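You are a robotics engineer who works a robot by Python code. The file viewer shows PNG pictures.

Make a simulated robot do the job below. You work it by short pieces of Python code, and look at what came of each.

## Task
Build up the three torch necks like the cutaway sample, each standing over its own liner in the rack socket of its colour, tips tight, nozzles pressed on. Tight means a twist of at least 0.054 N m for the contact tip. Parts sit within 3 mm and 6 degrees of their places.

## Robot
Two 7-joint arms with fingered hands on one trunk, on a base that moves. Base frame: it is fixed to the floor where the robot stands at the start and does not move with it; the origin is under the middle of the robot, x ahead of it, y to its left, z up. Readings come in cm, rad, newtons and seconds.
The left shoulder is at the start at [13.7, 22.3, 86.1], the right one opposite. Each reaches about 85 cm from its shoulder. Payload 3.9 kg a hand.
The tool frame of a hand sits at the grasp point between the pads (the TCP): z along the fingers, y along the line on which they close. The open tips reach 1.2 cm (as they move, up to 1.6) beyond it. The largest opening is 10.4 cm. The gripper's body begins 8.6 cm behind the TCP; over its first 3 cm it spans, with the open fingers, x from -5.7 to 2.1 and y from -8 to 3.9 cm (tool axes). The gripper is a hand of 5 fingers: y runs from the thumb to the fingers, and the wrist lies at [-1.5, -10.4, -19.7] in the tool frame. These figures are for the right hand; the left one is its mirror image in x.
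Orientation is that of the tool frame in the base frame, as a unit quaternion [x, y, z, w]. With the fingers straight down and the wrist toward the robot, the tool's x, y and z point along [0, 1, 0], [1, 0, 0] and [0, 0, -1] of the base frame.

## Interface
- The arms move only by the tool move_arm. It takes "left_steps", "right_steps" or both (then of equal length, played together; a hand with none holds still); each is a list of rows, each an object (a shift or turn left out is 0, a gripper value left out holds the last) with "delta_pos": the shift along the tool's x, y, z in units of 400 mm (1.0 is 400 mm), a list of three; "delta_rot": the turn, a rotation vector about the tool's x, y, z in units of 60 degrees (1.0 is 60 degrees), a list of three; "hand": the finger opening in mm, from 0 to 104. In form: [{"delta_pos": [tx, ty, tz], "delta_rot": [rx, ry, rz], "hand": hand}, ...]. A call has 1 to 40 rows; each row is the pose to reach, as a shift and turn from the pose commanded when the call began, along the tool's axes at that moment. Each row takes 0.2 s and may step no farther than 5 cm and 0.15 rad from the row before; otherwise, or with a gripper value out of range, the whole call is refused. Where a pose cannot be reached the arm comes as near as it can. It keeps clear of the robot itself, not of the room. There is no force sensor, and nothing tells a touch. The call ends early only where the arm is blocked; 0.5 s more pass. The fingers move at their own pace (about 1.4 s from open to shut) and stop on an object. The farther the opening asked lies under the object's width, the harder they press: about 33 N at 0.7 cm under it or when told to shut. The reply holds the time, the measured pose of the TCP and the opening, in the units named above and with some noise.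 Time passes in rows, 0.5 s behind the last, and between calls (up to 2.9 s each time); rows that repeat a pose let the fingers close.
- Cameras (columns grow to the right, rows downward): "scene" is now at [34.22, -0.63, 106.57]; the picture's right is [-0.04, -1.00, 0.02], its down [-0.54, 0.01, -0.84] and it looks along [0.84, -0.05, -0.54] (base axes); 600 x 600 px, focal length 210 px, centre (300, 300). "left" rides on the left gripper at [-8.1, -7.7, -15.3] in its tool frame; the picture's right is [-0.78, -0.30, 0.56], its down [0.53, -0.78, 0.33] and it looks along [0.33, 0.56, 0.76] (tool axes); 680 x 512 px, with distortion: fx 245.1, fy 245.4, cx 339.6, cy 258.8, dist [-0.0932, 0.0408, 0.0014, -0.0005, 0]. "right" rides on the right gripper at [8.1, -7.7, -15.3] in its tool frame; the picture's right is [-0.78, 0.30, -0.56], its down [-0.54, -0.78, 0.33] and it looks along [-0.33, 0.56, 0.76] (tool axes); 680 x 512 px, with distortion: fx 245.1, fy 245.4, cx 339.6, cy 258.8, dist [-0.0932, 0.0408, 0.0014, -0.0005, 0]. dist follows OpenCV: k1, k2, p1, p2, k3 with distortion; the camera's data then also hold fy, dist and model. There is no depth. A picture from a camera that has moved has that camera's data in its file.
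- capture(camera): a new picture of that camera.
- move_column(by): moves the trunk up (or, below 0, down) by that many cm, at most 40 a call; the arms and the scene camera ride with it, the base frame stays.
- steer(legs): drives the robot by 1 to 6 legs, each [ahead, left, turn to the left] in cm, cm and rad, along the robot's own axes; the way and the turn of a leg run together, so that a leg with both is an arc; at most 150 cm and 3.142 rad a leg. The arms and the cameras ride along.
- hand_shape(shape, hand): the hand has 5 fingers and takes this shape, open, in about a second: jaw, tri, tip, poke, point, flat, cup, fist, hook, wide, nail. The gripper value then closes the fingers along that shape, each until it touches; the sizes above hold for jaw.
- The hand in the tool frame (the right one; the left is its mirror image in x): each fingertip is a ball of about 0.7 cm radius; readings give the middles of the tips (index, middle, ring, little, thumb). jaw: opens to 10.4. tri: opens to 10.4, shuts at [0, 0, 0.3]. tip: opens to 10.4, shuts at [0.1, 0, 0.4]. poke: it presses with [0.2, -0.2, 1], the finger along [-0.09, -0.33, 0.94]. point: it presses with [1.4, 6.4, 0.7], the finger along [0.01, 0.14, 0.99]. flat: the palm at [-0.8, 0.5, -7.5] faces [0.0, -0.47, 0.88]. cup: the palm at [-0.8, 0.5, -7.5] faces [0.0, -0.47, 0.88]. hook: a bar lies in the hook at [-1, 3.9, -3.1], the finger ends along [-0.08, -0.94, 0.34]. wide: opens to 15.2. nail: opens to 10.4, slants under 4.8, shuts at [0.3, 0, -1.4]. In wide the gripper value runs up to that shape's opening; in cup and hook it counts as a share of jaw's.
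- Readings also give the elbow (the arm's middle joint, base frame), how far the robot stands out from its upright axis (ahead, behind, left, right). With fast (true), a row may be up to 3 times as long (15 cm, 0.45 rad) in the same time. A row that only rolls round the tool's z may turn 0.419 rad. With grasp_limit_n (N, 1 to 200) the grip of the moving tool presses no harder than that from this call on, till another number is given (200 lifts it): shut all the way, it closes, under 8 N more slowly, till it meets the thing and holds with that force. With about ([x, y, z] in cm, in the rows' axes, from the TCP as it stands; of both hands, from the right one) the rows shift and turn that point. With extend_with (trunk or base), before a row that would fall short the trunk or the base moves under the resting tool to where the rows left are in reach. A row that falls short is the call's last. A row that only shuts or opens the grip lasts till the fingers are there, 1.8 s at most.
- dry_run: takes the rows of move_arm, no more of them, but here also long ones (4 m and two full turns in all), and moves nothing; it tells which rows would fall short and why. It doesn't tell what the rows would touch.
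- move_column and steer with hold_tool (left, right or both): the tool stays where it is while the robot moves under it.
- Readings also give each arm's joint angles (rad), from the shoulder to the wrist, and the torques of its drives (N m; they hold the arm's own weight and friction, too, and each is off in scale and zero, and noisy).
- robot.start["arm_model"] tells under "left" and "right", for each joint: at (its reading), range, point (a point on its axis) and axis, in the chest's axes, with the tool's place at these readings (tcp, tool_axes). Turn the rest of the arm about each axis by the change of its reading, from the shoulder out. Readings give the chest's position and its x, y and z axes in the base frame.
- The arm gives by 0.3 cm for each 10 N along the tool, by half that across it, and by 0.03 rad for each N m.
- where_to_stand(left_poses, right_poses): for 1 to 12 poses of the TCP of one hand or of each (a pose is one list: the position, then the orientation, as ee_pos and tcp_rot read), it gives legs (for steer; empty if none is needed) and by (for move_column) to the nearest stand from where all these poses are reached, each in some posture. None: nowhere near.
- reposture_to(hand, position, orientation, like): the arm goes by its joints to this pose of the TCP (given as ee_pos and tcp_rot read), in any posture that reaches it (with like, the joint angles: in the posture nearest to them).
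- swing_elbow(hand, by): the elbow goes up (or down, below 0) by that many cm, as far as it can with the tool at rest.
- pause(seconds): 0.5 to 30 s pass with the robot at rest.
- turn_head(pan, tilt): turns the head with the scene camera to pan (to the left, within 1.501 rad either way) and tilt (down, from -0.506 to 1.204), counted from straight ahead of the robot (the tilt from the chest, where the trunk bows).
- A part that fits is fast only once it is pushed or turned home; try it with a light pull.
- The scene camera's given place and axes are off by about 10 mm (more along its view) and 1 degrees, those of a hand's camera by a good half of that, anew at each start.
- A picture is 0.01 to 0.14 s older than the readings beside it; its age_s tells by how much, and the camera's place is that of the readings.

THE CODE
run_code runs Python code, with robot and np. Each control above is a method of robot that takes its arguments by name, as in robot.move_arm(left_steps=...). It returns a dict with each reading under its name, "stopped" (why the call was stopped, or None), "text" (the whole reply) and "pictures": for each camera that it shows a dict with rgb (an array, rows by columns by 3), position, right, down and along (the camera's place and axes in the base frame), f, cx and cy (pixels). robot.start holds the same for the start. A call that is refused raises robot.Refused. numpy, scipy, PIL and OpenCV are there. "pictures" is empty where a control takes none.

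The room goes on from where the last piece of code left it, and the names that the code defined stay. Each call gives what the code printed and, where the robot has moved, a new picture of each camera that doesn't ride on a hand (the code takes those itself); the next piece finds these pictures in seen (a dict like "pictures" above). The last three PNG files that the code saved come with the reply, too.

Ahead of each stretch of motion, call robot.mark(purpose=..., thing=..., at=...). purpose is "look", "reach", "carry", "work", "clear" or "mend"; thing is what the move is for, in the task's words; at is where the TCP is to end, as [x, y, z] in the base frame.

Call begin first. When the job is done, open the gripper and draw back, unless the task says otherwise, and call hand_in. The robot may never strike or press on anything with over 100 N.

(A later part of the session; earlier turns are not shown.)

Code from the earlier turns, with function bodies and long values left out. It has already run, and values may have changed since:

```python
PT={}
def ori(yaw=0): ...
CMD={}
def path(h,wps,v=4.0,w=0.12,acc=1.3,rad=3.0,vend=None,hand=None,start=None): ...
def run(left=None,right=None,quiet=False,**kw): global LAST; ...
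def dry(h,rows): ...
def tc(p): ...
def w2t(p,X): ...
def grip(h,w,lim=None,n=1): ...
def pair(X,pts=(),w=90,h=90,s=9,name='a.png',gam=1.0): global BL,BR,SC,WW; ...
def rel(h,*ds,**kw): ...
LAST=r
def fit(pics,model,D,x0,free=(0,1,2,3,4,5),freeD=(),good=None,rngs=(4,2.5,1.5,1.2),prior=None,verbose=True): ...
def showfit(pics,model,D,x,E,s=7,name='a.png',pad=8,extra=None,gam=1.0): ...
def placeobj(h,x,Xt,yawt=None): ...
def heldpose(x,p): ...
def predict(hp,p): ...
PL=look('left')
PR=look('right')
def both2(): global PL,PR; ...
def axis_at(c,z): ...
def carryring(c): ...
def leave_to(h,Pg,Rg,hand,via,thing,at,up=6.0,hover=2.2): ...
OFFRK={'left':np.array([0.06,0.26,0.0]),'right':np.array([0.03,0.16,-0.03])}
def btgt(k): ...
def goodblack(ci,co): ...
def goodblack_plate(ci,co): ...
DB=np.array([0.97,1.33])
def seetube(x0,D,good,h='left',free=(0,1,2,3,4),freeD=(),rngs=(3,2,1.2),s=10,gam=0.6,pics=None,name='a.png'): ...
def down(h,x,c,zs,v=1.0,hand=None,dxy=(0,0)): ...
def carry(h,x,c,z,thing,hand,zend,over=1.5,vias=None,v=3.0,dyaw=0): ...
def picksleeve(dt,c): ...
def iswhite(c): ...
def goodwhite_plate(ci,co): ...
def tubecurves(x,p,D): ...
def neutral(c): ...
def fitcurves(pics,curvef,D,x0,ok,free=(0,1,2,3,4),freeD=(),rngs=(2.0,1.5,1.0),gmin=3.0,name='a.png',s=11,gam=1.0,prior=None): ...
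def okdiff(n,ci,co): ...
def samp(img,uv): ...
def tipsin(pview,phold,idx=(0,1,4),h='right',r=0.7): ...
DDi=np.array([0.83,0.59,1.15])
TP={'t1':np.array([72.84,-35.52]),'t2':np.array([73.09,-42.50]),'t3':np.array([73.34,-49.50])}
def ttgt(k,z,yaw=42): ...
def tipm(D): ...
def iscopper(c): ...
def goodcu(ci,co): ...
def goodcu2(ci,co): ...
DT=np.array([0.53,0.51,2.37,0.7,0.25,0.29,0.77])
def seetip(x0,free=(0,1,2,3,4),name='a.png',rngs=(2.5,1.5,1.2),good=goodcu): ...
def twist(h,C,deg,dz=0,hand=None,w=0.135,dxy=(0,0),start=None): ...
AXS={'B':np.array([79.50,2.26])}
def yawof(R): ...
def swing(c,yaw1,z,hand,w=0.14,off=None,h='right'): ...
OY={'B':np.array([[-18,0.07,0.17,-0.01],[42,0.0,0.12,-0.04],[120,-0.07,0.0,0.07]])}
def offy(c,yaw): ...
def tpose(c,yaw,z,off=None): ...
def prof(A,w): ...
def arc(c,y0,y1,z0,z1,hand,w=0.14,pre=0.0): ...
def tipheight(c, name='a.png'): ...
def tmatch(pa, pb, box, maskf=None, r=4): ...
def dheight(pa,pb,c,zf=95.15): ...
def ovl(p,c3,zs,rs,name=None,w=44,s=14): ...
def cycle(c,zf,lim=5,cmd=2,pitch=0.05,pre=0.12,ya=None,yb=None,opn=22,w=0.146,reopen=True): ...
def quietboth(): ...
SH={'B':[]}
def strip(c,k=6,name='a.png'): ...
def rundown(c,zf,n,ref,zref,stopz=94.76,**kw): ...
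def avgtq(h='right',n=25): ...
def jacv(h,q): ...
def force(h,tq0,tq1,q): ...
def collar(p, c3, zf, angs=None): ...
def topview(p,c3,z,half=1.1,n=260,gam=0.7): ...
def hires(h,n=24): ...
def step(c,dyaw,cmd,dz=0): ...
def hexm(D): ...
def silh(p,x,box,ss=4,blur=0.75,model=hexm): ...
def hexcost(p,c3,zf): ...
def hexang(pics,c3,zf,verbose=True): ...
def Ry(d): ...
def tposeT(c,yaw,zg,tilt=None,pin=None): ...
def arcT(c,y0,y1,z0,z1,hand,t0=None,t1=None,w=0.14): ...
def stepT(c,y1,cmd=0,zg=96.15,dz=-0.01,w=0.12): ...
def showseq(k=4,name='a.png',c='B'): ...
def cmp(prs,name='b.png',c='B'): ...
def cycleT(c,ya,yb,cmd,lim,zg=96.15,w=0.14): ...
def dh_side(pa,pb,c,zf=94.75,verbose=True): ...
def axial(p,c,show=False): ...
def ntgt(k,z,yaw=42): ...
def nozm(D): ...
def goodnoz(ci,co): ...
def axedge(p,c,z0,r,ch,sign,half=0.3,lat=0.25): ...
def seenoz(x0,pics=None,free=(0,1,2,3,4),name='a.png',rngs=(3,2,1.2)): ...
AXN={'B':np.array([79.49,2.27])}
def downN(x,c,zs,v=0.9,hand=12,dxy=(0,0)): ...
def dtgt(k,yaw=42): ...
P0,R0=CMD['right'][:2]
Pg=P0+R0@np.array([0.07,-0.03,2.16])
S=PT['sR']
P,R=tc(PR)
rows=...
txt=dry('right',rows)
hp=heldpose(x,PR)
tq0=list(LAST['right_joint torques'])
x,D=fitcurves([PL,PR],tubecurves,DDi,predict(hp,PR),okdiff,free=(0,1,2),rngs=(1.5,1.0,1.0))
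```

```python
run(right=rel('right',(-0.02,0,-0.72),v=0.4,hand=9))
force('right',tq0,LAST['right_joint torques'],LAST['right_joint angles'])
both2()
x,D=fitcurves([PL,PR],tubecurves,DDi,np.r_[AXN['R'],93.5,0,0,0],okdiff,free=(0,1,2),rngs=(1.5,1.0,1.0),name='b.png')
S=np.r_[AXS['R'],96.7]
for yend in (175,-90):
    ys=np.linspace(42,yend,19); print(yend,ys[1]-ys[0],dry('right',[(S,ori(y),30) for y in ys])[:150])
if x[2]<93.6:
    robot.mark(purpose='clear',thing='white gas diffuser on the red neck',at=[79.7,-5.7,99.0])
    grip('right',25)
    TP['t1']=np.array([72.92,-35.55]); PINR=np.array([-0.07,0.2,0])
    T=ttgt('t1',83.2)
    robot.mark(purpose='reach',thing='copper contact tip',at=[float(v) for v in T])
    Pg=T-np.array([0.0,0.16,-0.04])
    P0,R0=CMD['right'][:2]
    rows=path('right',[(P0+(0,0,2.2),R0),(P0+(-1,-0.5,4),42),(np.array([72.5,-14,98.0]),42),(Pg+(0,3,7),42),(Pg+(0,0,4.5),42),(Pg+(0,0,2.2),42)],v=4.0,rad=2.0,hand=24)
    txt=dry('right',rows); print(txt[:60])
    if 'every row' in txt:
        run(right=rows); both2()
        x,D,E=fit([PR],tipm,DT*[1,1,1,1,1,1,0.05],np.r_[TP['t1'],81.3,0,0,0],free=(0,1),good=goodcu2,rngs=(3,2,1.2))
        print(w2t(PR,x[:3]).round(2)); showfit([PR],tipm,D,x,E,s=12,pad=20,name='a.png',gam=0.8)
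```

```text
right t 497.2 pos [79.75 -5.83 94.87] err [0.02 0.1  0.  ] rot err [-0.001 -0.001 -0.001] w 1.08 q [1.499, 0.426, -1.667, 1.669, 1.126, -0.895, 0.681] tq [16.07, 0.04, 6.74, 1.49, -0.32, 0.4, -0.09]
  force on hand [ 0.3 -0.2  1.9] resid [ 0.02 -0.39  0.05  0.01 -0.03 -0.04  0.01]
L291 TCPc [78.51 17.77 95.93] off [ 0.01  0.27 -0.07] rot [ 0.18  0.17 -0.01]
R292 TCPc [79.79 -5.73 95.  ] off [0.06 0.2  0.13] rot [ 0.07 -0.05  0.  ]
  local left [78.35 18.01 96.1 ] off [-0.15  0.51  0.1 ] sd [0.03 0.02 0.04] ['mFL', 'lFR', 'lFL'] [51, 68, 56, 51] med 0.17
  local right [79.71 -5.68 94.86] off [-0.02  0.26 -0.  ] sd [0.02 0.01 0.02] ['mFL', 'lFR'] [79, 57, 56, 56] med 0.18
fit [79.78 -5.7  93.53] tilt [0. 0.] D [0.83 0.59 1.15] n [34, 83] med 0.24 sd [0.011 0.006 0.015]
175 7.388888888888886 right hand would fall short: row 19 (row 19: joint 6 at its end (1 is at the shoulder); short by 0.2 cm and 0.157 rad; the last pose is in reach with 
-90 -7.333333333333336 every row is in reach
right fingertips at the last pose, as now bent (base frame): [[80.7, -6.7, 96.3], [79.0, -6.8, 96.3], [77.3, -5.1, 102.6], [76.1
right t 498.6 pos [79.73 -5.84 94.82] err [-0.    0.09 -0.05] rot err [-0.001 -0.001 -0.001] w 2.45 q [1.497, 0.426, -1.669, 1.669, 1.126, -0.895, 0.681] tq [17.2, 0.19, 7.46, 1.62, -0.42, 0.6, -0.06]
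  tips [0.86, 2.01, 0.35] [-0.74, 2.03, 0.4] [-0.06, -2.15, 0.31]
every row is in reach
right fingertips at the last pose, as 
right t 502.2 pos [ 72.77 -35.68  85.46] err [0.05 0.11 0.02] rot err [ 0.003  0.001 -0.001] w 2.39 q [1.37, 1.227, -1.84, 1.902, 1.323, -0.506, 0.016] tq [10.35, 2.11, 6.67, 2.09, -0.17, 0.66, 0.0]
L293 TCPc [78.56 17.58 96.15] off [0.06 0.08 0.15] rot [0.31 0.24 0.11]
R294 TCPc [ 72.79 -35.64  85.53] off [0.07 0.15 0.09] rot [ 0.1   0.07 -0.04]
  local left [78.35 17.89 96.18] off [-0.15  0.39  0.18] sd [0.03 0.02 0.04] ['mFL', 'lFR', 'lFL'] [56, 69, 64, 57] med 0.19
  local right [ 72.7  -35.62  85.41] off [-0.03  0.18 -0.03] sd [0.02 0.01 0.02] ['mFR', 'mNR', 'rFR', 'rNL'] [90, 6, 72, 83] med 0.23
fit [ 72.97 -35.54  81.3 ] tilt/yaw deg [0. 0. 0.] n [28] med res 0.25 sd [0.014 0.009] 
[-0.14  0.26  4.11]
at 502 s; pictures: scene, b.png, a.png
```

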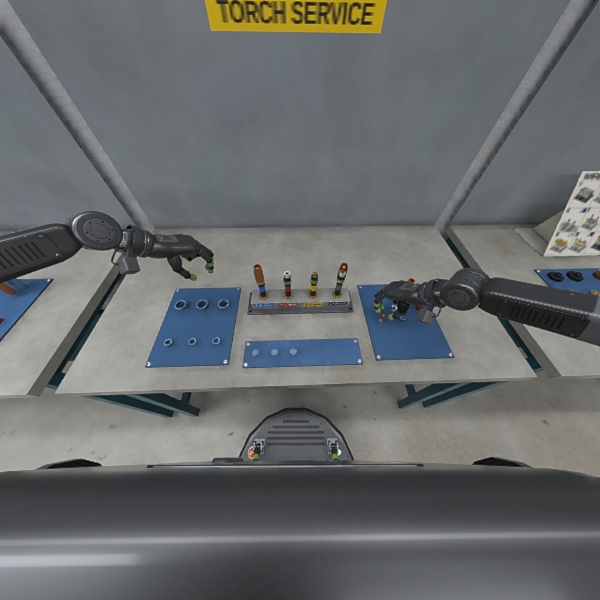

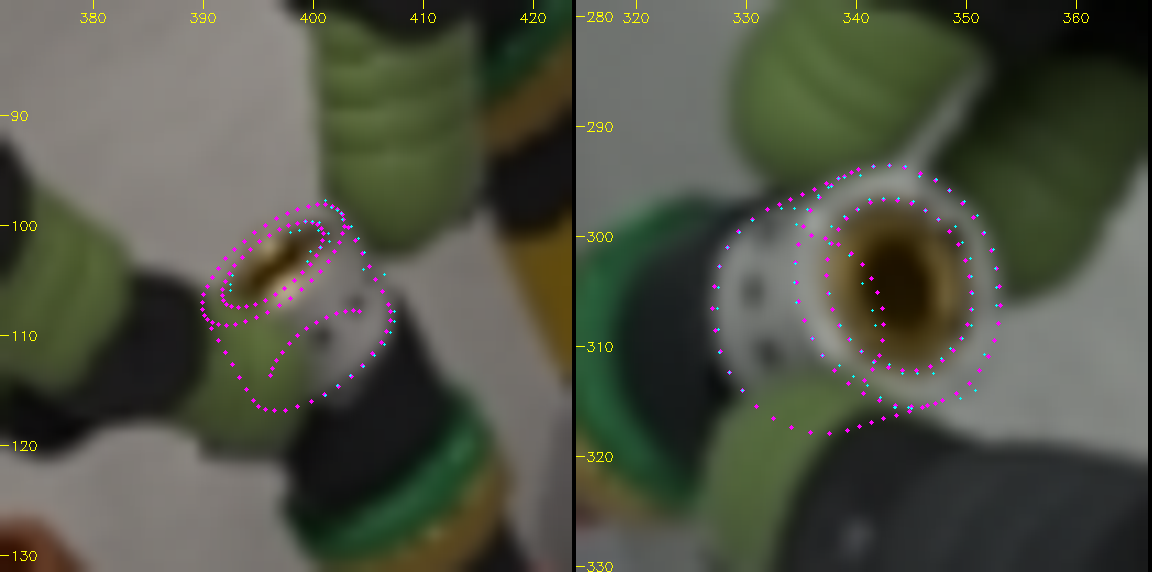

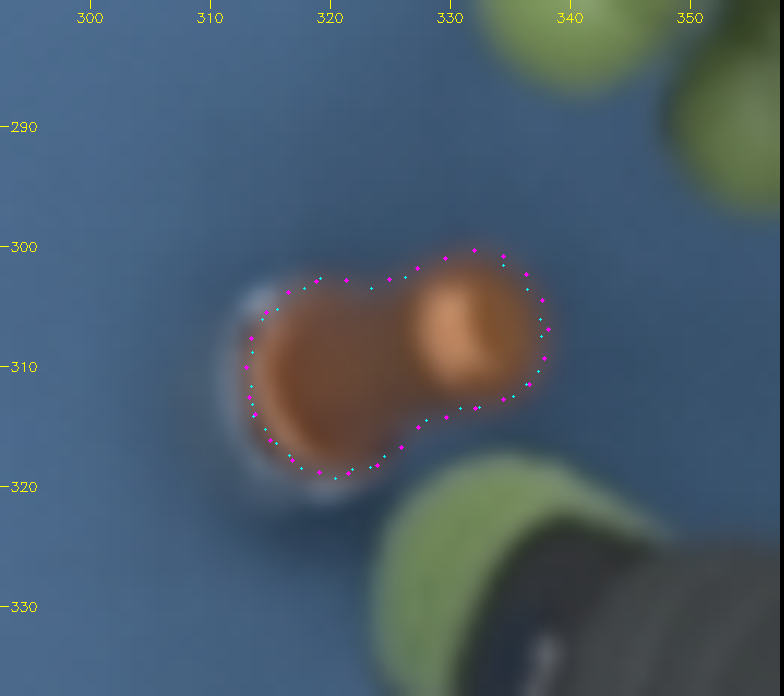

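```python
P0,R0=CMD['right'][:2]
d=R0@np.array([-0.04,-0.02,0])
run(right=path('right',[(P0+d+(0,0,-2.22),R0)],v=1.1,acc=0.6,hand=22),quiet=True)
grip('right',3,5)
S=PT['sR']; robot.mark(purpose='carry',thing='copper contact tip',at=[float(S[0]),float(S[1]),96.9])
run(right=rel('right',(0,0,2.0),v=0.7,hand=3))
both2(); print(LAST['right_fingertips'])
P,R=tc(PR)
x,D,E=fit([PR],tipm,DT*[1,1,1,1,1,1,0.05],np.r_[P+R@np.array([-0.05,0.33,1.9]),0,0,0],free=(0,1),good=goodcu2,rngs=(3,2,1.2))
print(w2t(PR,x[:3]).round(2)); showfit([PR],tipm,D,x,E,s=12,pad=20,name='a.png',gam=0.8)
```

```text
right t 504.7 pos [ 72.72 -35.75  83.2 ] err [-0.02  0.08 -0.02] rot err [ 0.003  0.001 -0.001] w 0.44 q [1.321, 1.199, -1.848, 1.862, 1.292, -0.456, 0.023] tq [10.8, 3.0, 6.49, 2.38, -0.11, 0.73, -0.07]
  tips [0.89, 0.8, 0.32] [-0.85, 0.71, 0.27] [0.03, -1.13, 0.25]
right t 506.2 pos [ 72.68 -35.77  85.2 ] err [-0.06  0.06 -0.02] rot err [ 0.003  0.001 -0.001] w 0.21 q [1.356, 1.22, -1.843, 1.89, 1.319, -0.49, 0.012] tq [11.0, 2.85, 6.65, 2.68, 0.0, 0.74, -0.1]
L295 TCPc [78.56 17.58 96.15] off [0.06 0.08 0.15] rot [0.31 0.25 0.11]
R296 TCPc [ 72.79 -35.71  85.23] off [0.05 0.13 0.01] rot [ 0.09  0.08 -0.02]
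  local left [78.37 17.88 96.17] off [-0.13  0.38  0.17] sd [0.03 0.02 0.04] ['mFL', 'lFR', 'lFL'] [53, 64, 71, 55] med 0.19
  local right [ 72.71 -35.72  85.21] off [-0.03  0.12 -0.01] sd [0.02 0.01 0.03] ['mFR', 'mNR', 'rNL'] [85, 2, 62, 87] med 0.22
[[0.93, 0.69, 0.41], [-0.8, 0.6, 0.4], [-2.5, -0.66, -6.05], [-3.62, -0.69, -6.67], [-0.01, -1.11, 0.29]]
fit [ 72.84 -35.71  83.31] tilt/yaw deg [0. 0. 0.] n [15] med res 0.14 sd [0.013 0.013] 
[-0.09  0.1   1.9 ]
at 506 s; pictures: scene, a.png
```

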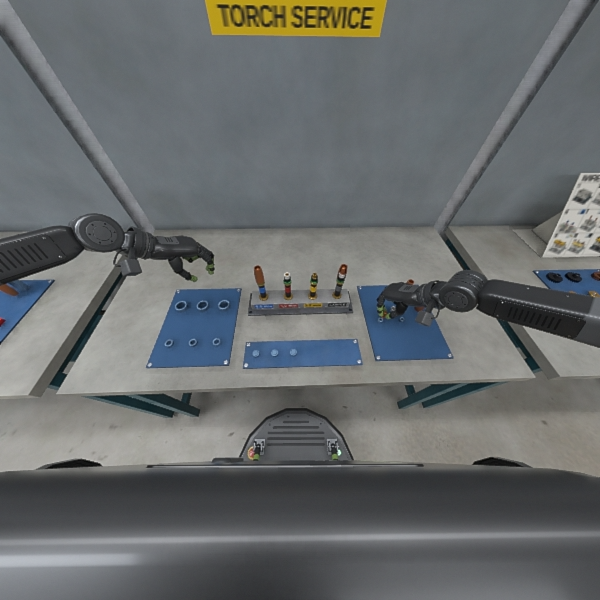

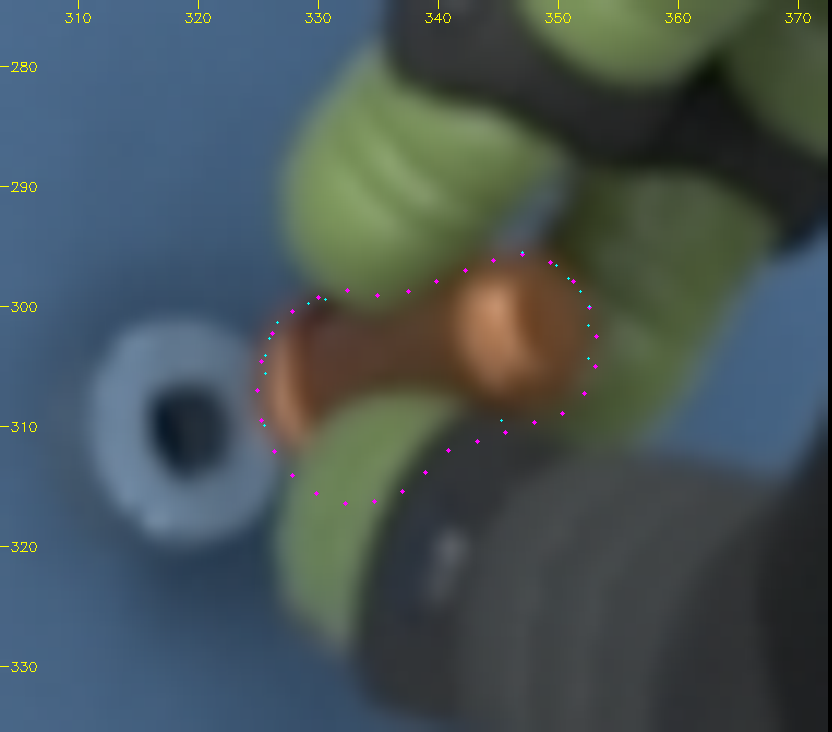

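```python
hp=heldpose(x,PR)
OFFRK['right']=np.array([-0.05,0.25,-0.08])
rows=carry('right',x,'R',96.0,'copper contact tip',3,96.9,v=4.0,over=1.2,vias=lambda P0,R0,Pt,Rt:[(P0+(-0.3,2,6),R0),(Pt+(-7.5,-10,1.5),Rt),(Pt+(-3,-1.5,1.5),Rt)])
txt=dry('right',rows); print(txt[:50])
if 'every row' in txt:
    run(right=rows)
    both2()
    x=seetip(predict(hp,PR),free=(0,1,2),rngs=(3,2,1.5))
    x=seetip(x,rngs=(1.5,1.2))
    xd,_=fitcurves([PL,PR],tubecurves,DDi,np.r_[AXN['R'],93.48,0,0,0],okdiff,free=(0,1,2),rngs=(1.5,1.0,1.0),name='b.png')
```

```text
[[72.7, -35.7, 85.7], [72.6, -35.3, 87.0], [72.6, -34.6, 88.9], [72.4, -33.3, 91.3], [72.4, -30.2, 92.9], [72.4, -26.7, 94.5], [72.3, -23.1, 96.2], [72.3, -19.6, 97.8], [72.4, -16.0, 99.3], [74.0, -12.5, 99.5], [75.7, -9.4, 99.5], [77.4, -7.2, 99.4], [79.0, -6.3, 99.1], [79.6, -6.0, 98.4], [79.7, -6.0, 98.0]]
every row is in reach
right fingertips at the last
right t 510.3 pos [79.73 -5.99 97.93] err [ 0.   -0.04 -0.05] rot err [ 0.001  0.002 -0.001] w 0.41 q [1.569, 0.428, -1.656, 1.707, 1.141, -0.946, 0.702] tq [16.41, 0.62, 7.51, 1.53, -0.48, 0.68, -0.1]
L297 TCPc [78.54 17.89 96.05] off [0.04 0.39 0.05] rot [0.24 0.17 0.07]
R298 TCPc [79.86 -5.74 97.92] off [ 0.13  0.21 -0.06] rot [ 0.14  0.11 -0.12]
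  local left [78.4  18.01 96.13] off [-0.1   0.51  0.13] sd [0.03 0.02 0.04] ['mFL', 'lFR', 'lFL'] [48, 66, 60, 54] med 0.19
  local right [79.71 -5.74 97.91] off [-0.01  0.21 -0.07] sd [0.02 0.02 0.02] ['mFL', 'lFR', 'lFL'] [68, 44, 54, 51] med 0.2
fit [79.86 -5.77 96.05] tilt/yaw deg [ 0.16 -0.11  0.04] n [19, 5] med res 0.26 sd [0.023 0.014 0.019] 
  flange in tool [-0.12  0.08  1.86]
fit [79.83 -5.79 96.09] tilt/yaw deg [-3.43  1.43  0.04] n [19, 7] med res 0.1 sd [0.014 0.013 0.014 0.013 0.017] 
  flange in tool [-0.12  0.05  1.83]
fit [79.75 -5.74 93.5 ] tilt [0. 0.] D [0.83 0.59 1.15] n [50, 61] med 0.24 sd [0.01  0.009 0.013]
at 510 s; pictures: scene, a.png, b.png
```

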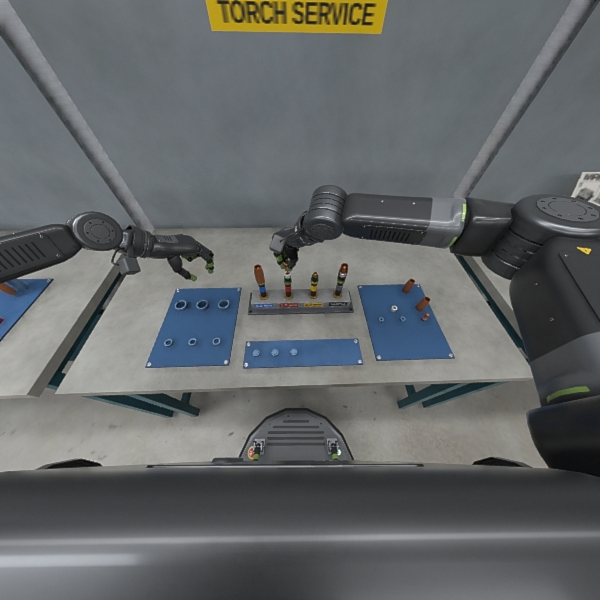

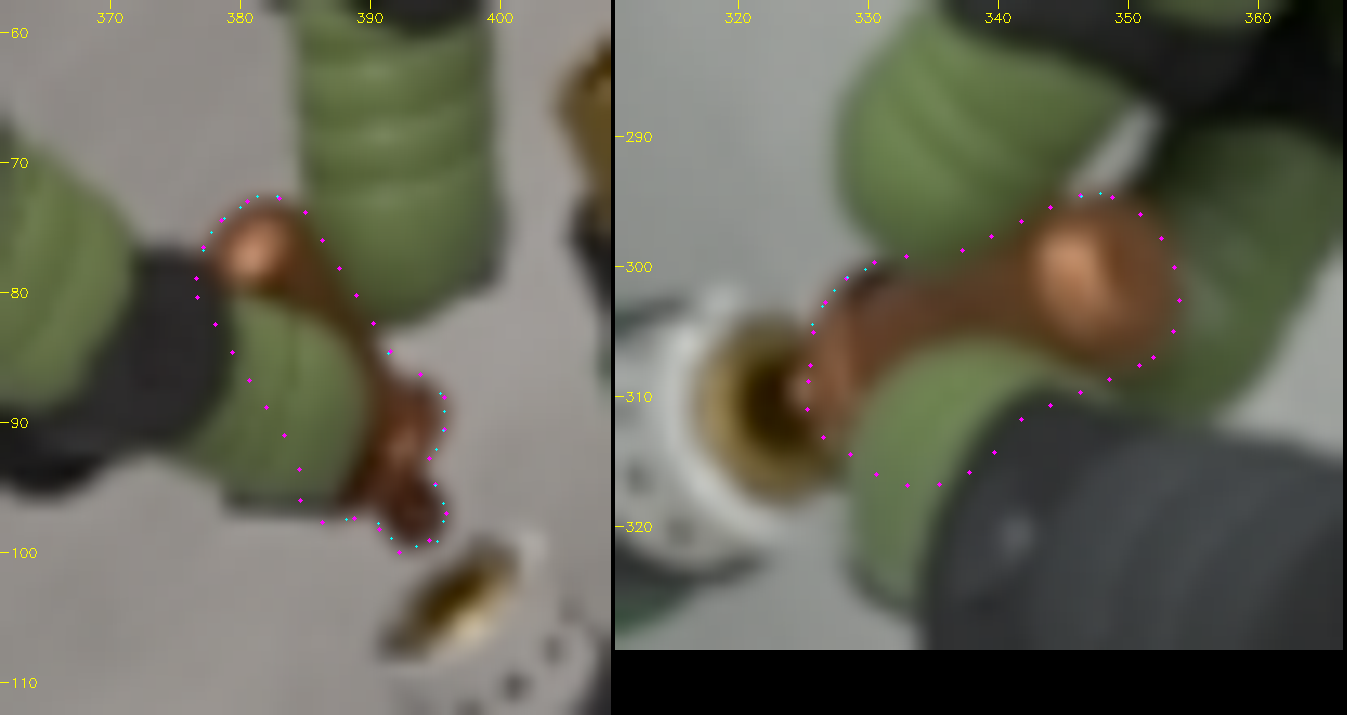

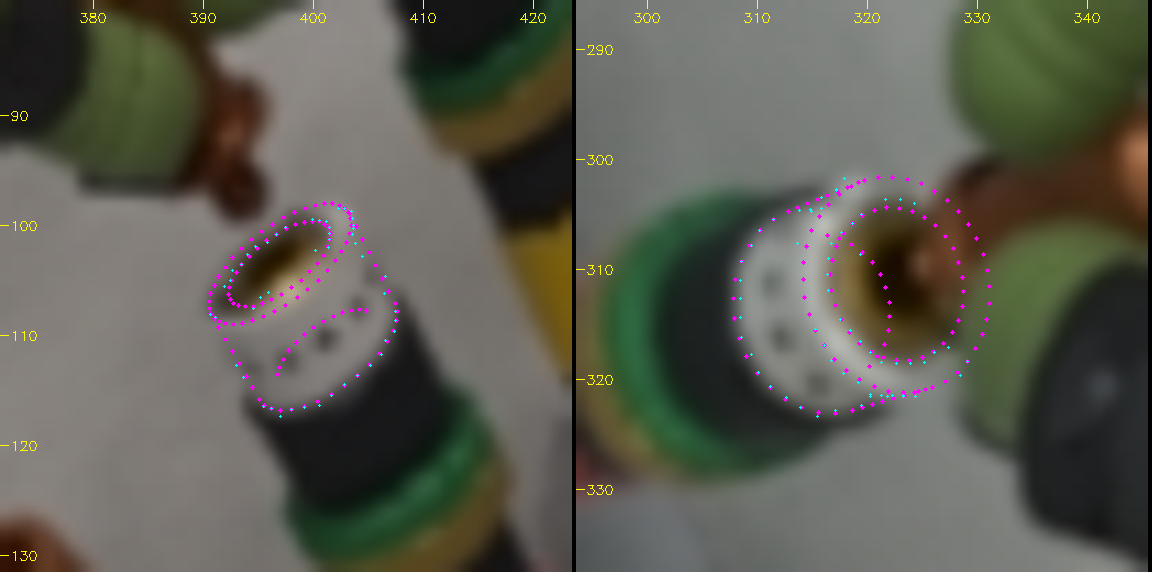

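```python
AXN['R']=np.array([79.79,-5.72]); AXS['R']=AXN['R'].copy()
hp=heldpose(x,PR); tq0=list(LAST['right_joint torques'])
wps=[placeobj('right',x,np.r_[AXN['R'],z],x[5]) for z in (95.85,95.3)]
run(right=path('right',wps,v=0.35,w=0.04,acc=0.3,rad=0.15,hand=3))
force('right',tq0,LAST['right_joint torques'],LAST['right_joint angles'])
both2(); x=seetip(predict(hp,PR),free=(0,1,2))
```

```text
right t 511.4 pos [79.56 -5.98 97.24] err [-0.08  0.02  0.05] rot err [-0.002  0.002 -0.001] w 0.41 q [1.529, 0.464, -1.651, 1.744, 1.072, -0.888, 0.737] tq [16.32, 0.21, 7.44, 1.66, -0.46, 0.72, -0.06]
  force on hand [ 0.  -0.5  0.3] resid [ 0.08 -0.16 -0.02  0.03 -0.02 -0.03  0.03]
L299 TCPc [78.55 17.9  96.04] off [0.05 0.4  0.04] rot [0.23 0.18 0.08]
R300 TCPc [79.64 -5.76 97.18] off [-0.    0.23 -0.01] rot [-0.18  0.19  0.02]
  local left [78.41 18.03 96.12] off [-0.09  0.53  0.12] sd [0.03 0.02 0.04] ['mFL', 'lFR', 'lFL'] [52, 62, 60, 50] med 0.18
  local right [79.63 -5.75 97.14] off [-0.01  0.25 -0.05] sd [0.02 0.02 0.02] ['mFL', 'lFR'] [77, 57, 53, 52] med 0.2
fit [79.77 -5.68 95.32] tilt/yaw deg [-0.33  0.11  0.05] n [13, 6] med res 0.14 sd [0.02  0.018 0.015] 
  flange in tool [-0.1   0.05  1.82]
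at 511 s; pictures: scene, a.png
```

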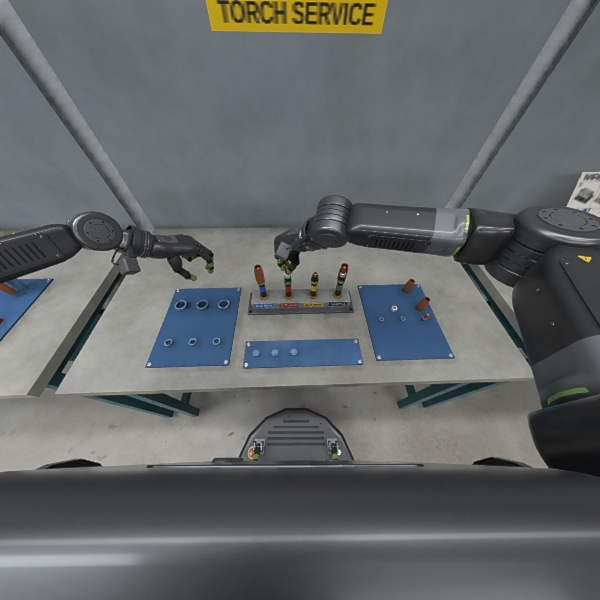

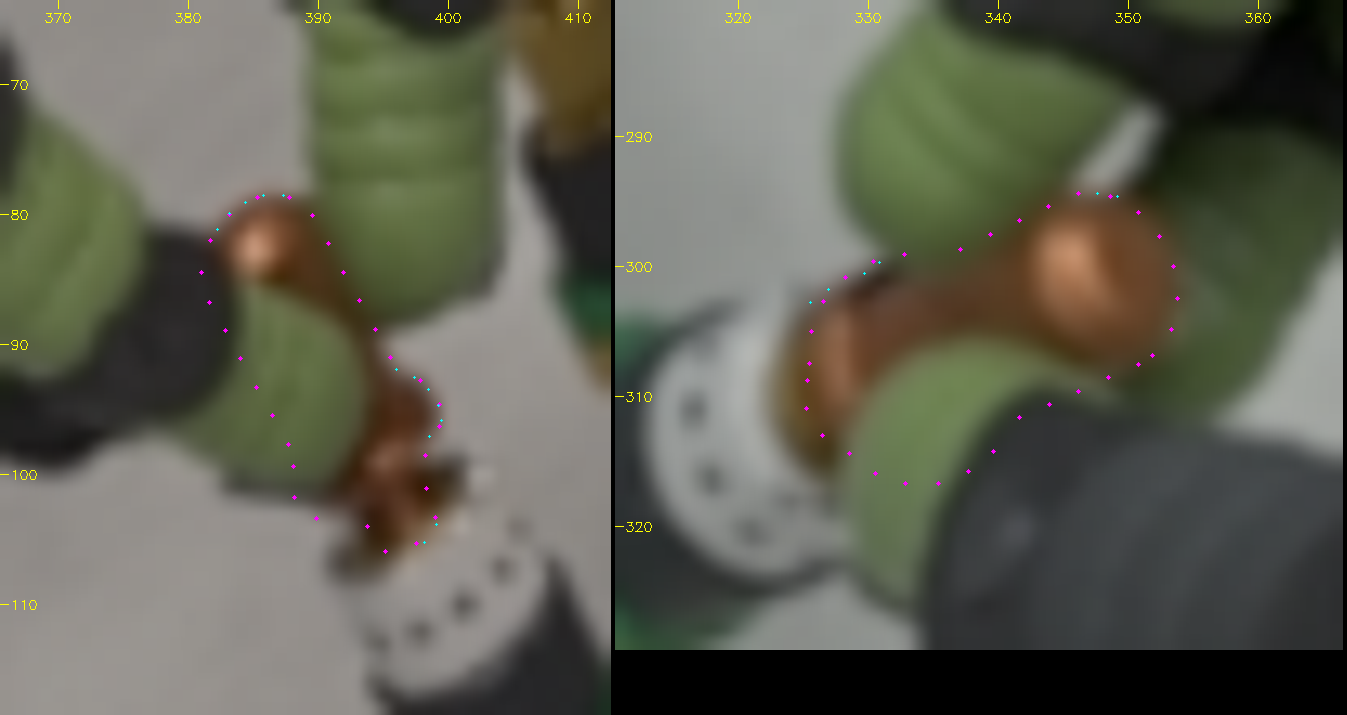

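```python
import inspect
robot.mark(purpose='carry',thing='contact tip of the red torch',at=[79.63,-5.75,96.75])
print(tq0, LAST['right_joint torques'])
r=run(right=rel('right',(0,0,-0.4),v=0.2,acc=0.2,hand=3),grasp_limit_n=5)
force('right',tq0,r['right_joint torques'],r['right_joint angles'])
quietboth()
x=seetip(np.r_[AXS['R'],95.15,0,0,0])
pair(np.r_[AXS['R'],95.3],w=70,h=70,s=9,name='b.png',gam=0.75)
```

```text
[16.41, 0.62, 7.51, 1.53, -0.48, 0.68, -0.1] [16.32, 0.21, 7.44, 1.66, -0.46, 0.72, -0.06]
right t 512.5 pos [79.61 -5.89 96.97] err [-0.03  0.11  0.18] rot err [ 0.     0.003 -0.001] w 0.42 q [1.522, 0.464, -1.651, 1.74, 1.065, -0.883, 0.737] tq [15.33, -0.28, 6.3, 1.43, -0.28, 0.36, -0.11]
  force on hand [ 0.3 -0.1  2.8] resid [ 0.34 -0.8   0.02 -0.19  0.02 -0.07  0.01]
fit [79.81 -5.75 95.15] tilt/yaw deg [-1.36 -1.64  0.  ] n [13, 5] med res 0.22 sd [0.032 0.019 0.023 0.019 0.032] 
  flange in tool [-0.14  0.03  1.74]
at 512 s; pictures: scene, a.png, b.png
```

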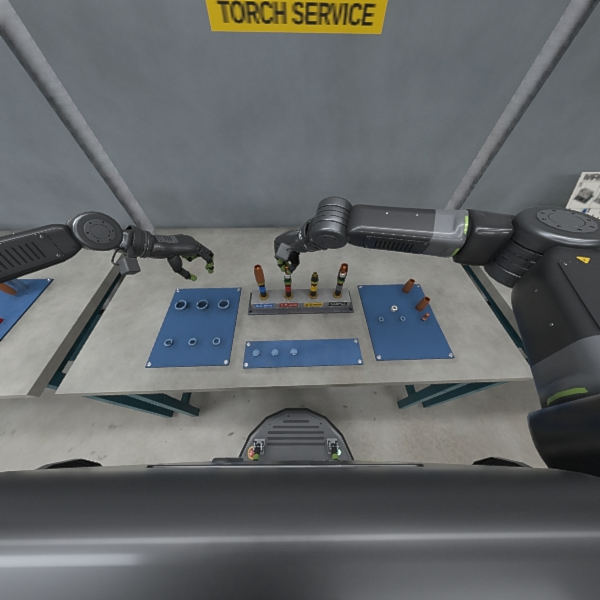

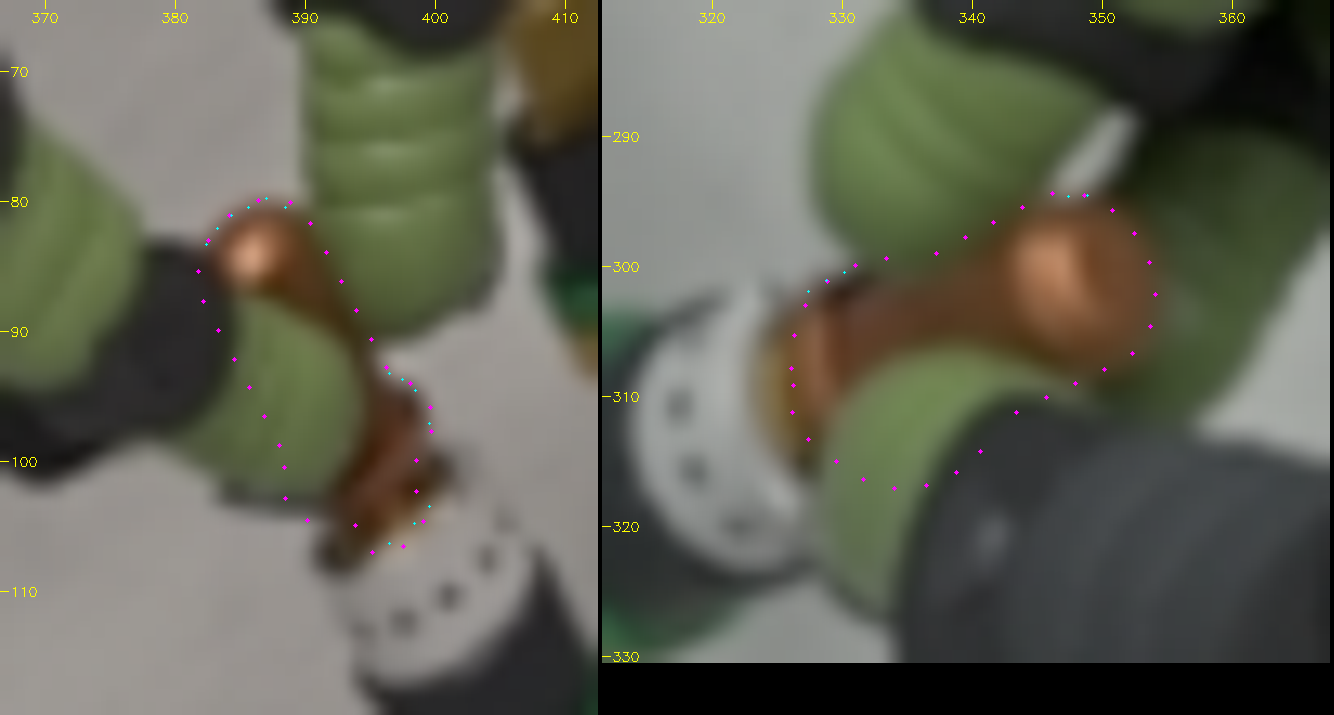

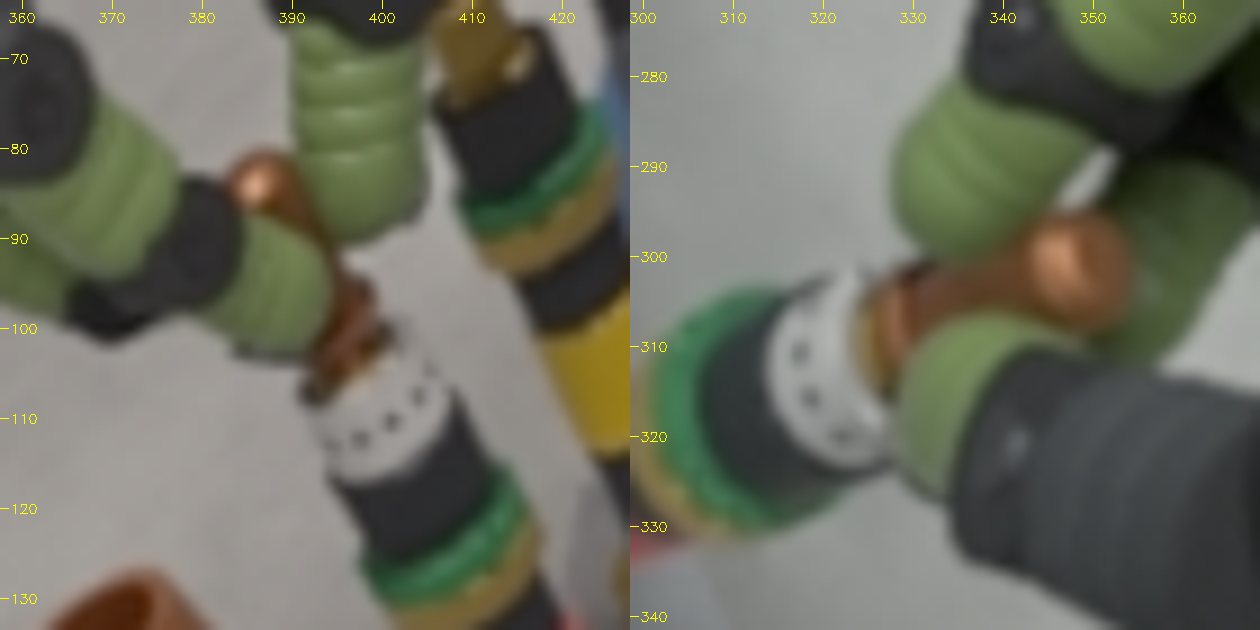

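```python
rows=twist('right',AXS['R'],-100,dz=0.0,hand=3,w=0.11)
print(dry('right',rows))
robot.mark(purpose='work',thing='contact tip of the red torch',at=[79.8,-5.7,96.9])
r=run(right=rows,grasp_limit_n=5)
print(r['right_fingertips'])
quietboth()
x=seetip(np.r_[AXS['R'],95.13,0,0,0])
pair(np.r_[AXS['R'],95.3],w=70,h=70,s=9,name='b.png',gam=0.75)
```

```text
every row is in reach
right fingertips at the last pose, as now bent (base frame): [[80.9, -5.9, 96.4], [79.3, -6.7, 96.5], [77.0, -6.3, 103.0], [75.9, -6.8, 103.5], [79.2, -4.8, 96.5]]
right t 516.4 pos [79.69 -5.83 96.74] err [-0.07 -0.04 -0.05] rot err [-0.002  0.     0.001] w 0.37 q [1.496, -0.068, -1.634, 1.307, 0.979, -1.983, 2.313] tq [16.56, -0.92, 5.94, 1.14, -0.6, -0.57, -0.01]
[[0.93, 0.69, 0.41], [-0.92, 0.69, 0.38], [-2.52, -0.6, -6.02], [-3.64, -0.81, -6.67], [0.05, -1.07, 0.31]]
fit [79.83 -5.22 95.15] tilt/yaw deg [ 32.65 -12.38   0.  ] n [0, 1] med res 0.0 sd [0.022 0.007 0.003 0.001 0.003] 
  flange in tool [ 0.22 -0.4   1.59]
at 516 s; pictures: scene, a.png, b.png
```

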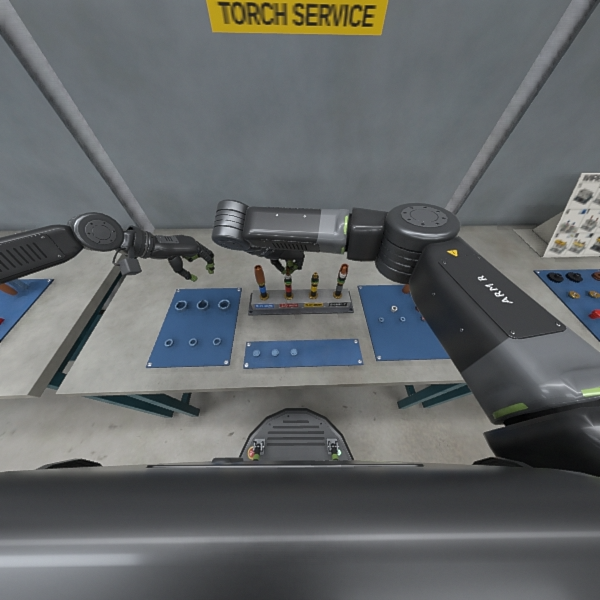

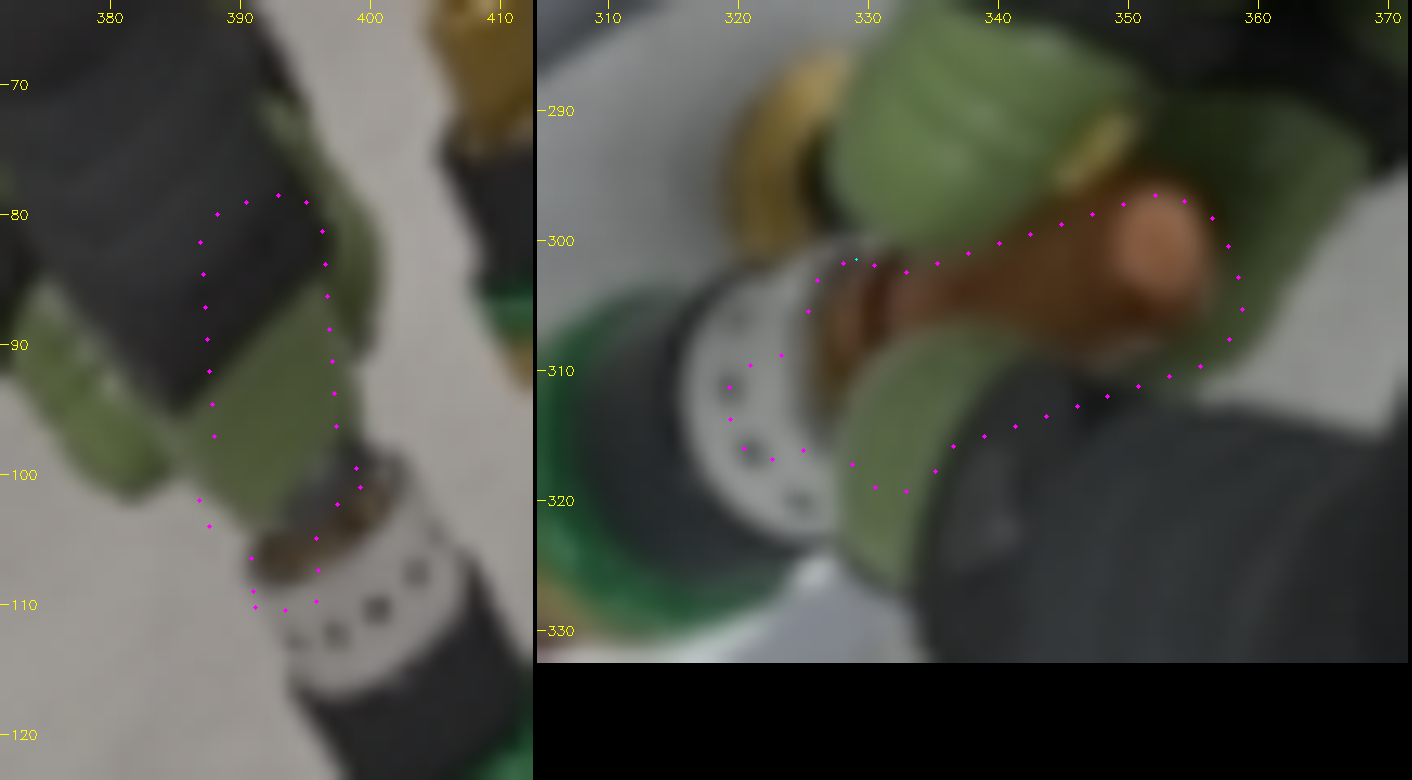

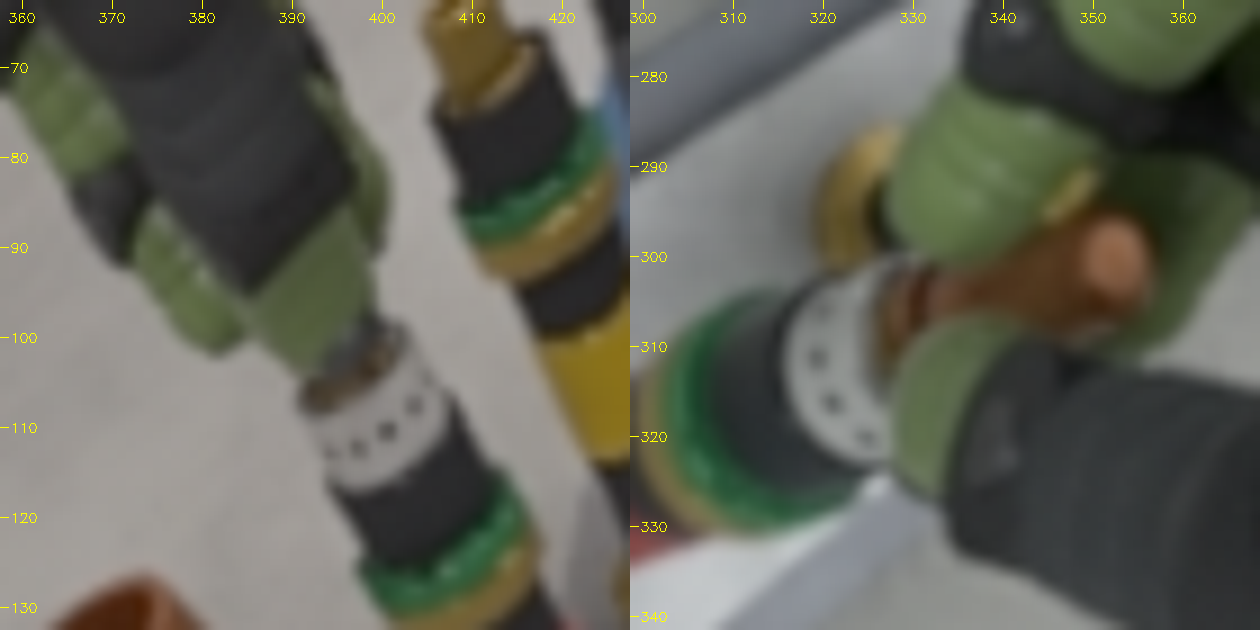

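```python
r=grip('right',22)
quietboth()
x=seetip(np.r_[AXS['R'],95.13,0,0,0])
pair(np.r_[AXS['R'],95.3],w=70,h=70,s=9,name='b.png',gam=0.75)
print(yawof(CMD['right'][1]),CMD['right'])
```

```text
right t 517.9 pos [79.71 -5.82 96.72] err [-0.05 -0.03 -0.07] rot err [-0.002  0.     0.001] w 2.36 q [1.496, -0.068, -1.634, 1.307, 0.977, -1.981, 2.313] tq [17.11, -0.18, 5.67, 1.26, -0.64, -0.58, -0.07]
  tips [0.83, 1.81, 0.36] [-0.92, 1.82, 0.33] [0.08, -1.9, 0.29]
fit [80.2  -3.88 97.82] tilt/yaw deg [-8.2   1.34  0.  ] n [0, 21] med res 0.15 sd [0.138 0.539 0.792 0.063 0.007] 
  flange in tool [ 1.3  -1.19 -1.12]
-58.04658466630815 (array([79.762, -5.789, 96.788]), array([[ 0.847,  0.528,  0.055],
       [ 0.53 , -0.847, -0.035],
       [ 0.028,  0.059, -0.998]]))
at 518 s; pictures: scene, a.png, b.png
```

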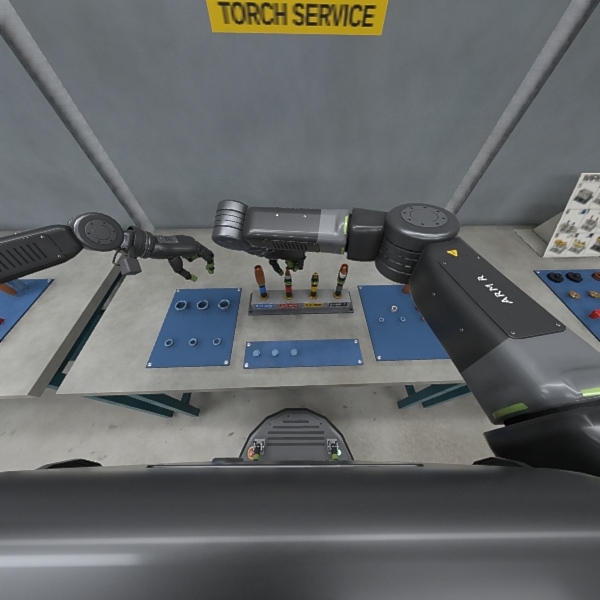

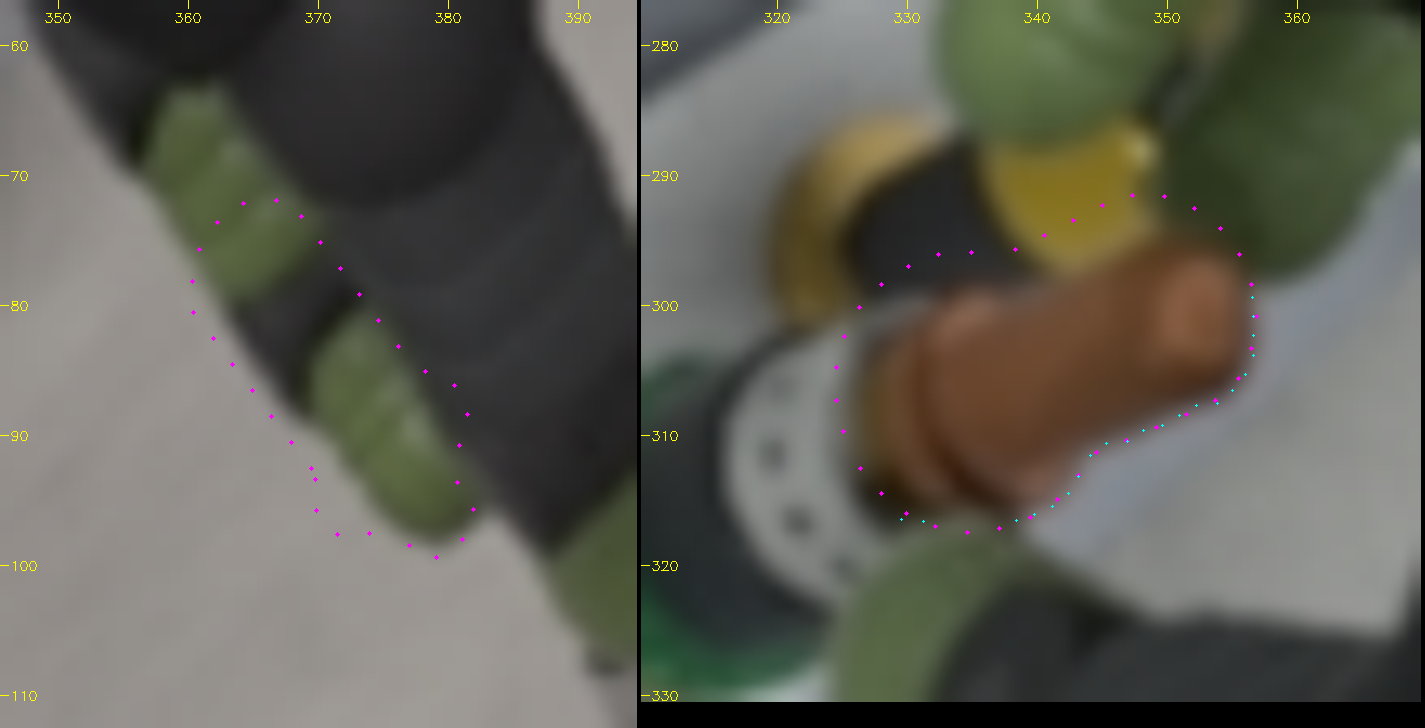

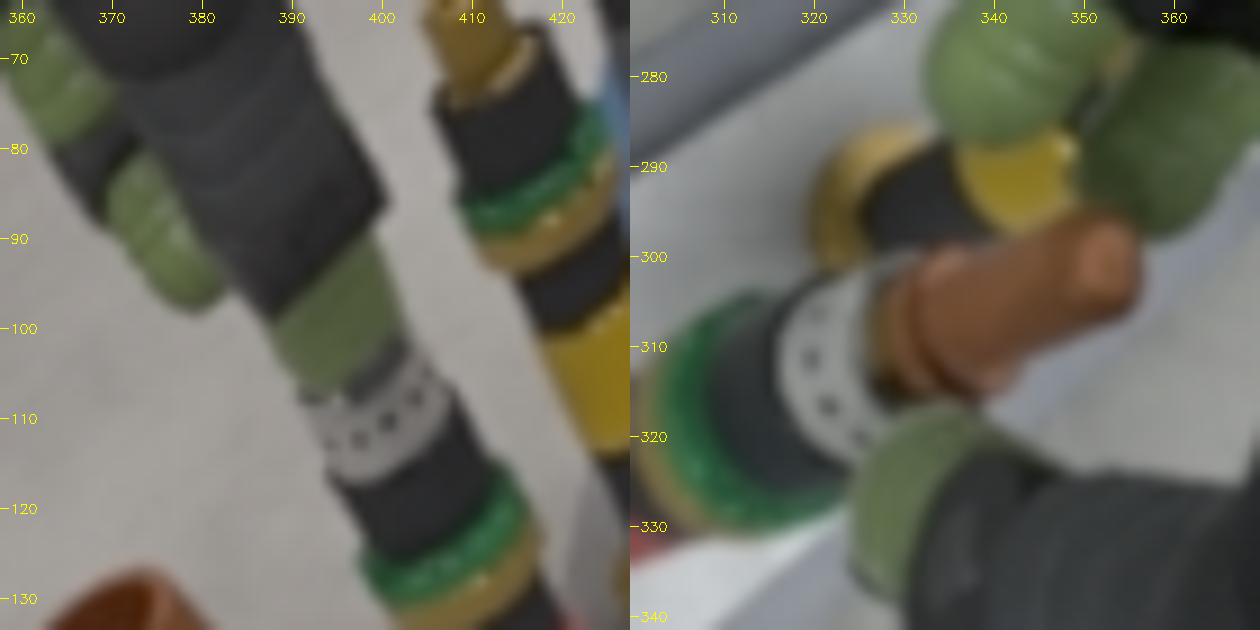

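```python
OY['R']=np.array([[-60,-0.05,0.0,-0.06],[-18,-0.03,0.12,-0.04],[42,-0.02,0.17,-0.05],[150,-0.07,0.0,0.05]])
SH['R']=[]
xr=seetip(np.r_[AXS['R'],95.13,0,0,0],free=(2,))
refR=(dict(PL),dict(PR))
P0,R0=CMD['right']; y0=yawof(R0)
rows=arc('R',y0,150,P0[2]-0.06,95.13+1.72,22,w=0.146)
print(len(rows),dry('right',rows))
r=run(right=rows)
quietboth()
x=seetip(np.r_[AXS['R'],95.13,0,0,0],free=(0,1,2))
pair(np.r_[AXS['R'],95.3],w=70,h=70,s=9,name='b.png',gam=0.75)
```

```text
fit [79.79 -5.72 95.29] tilt/yaw deg [0. 0. 0.] n [0, 16] med res 0.1 sd [0.019] 
  flange in tool [-0.11  0.01  1.44]
27 right hand would fall short: row 23, 24, 25, 26, 27 (row 23: joint 2, 6 at its end (1 is at the shoulder); short by 0.2 cm and 2.059 rad; another posture of the arm reaches the last pose; with extend_with the robot looks for a place from which the rows are in reach)
right fingertips at the last pose, as now bent (base frame): [[78.1, -5.7, 96.5], [79.0, -4.2, 96.4], [81.9, -4.0, 102.4], [82.6, -3.1, 103.0], [81.7, -6.8, 96.5]]
right t 523.6 pos [80.04 -5.73 96.92] err [-0.05  0.16  0.12] rot err [0.004 0.005 0.   ] w 2.38 q [1.487, -0.086, -1.506, 0.531, 2.059, -1.784, -1.95] tq [19.91, 0.04, 3.43, 1.62, 0.46, -0.4, -0.05]
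fit [79.77 -5.75 95.12] tilt/yaw deg [0. 0. 0.] n [6, 22] med res 0.23 sd [0.01  0.024 0.018] 
  flange in tool [0.2  0.29 1.82]
at 524 s; pictures: scene, a.png, b.png
```

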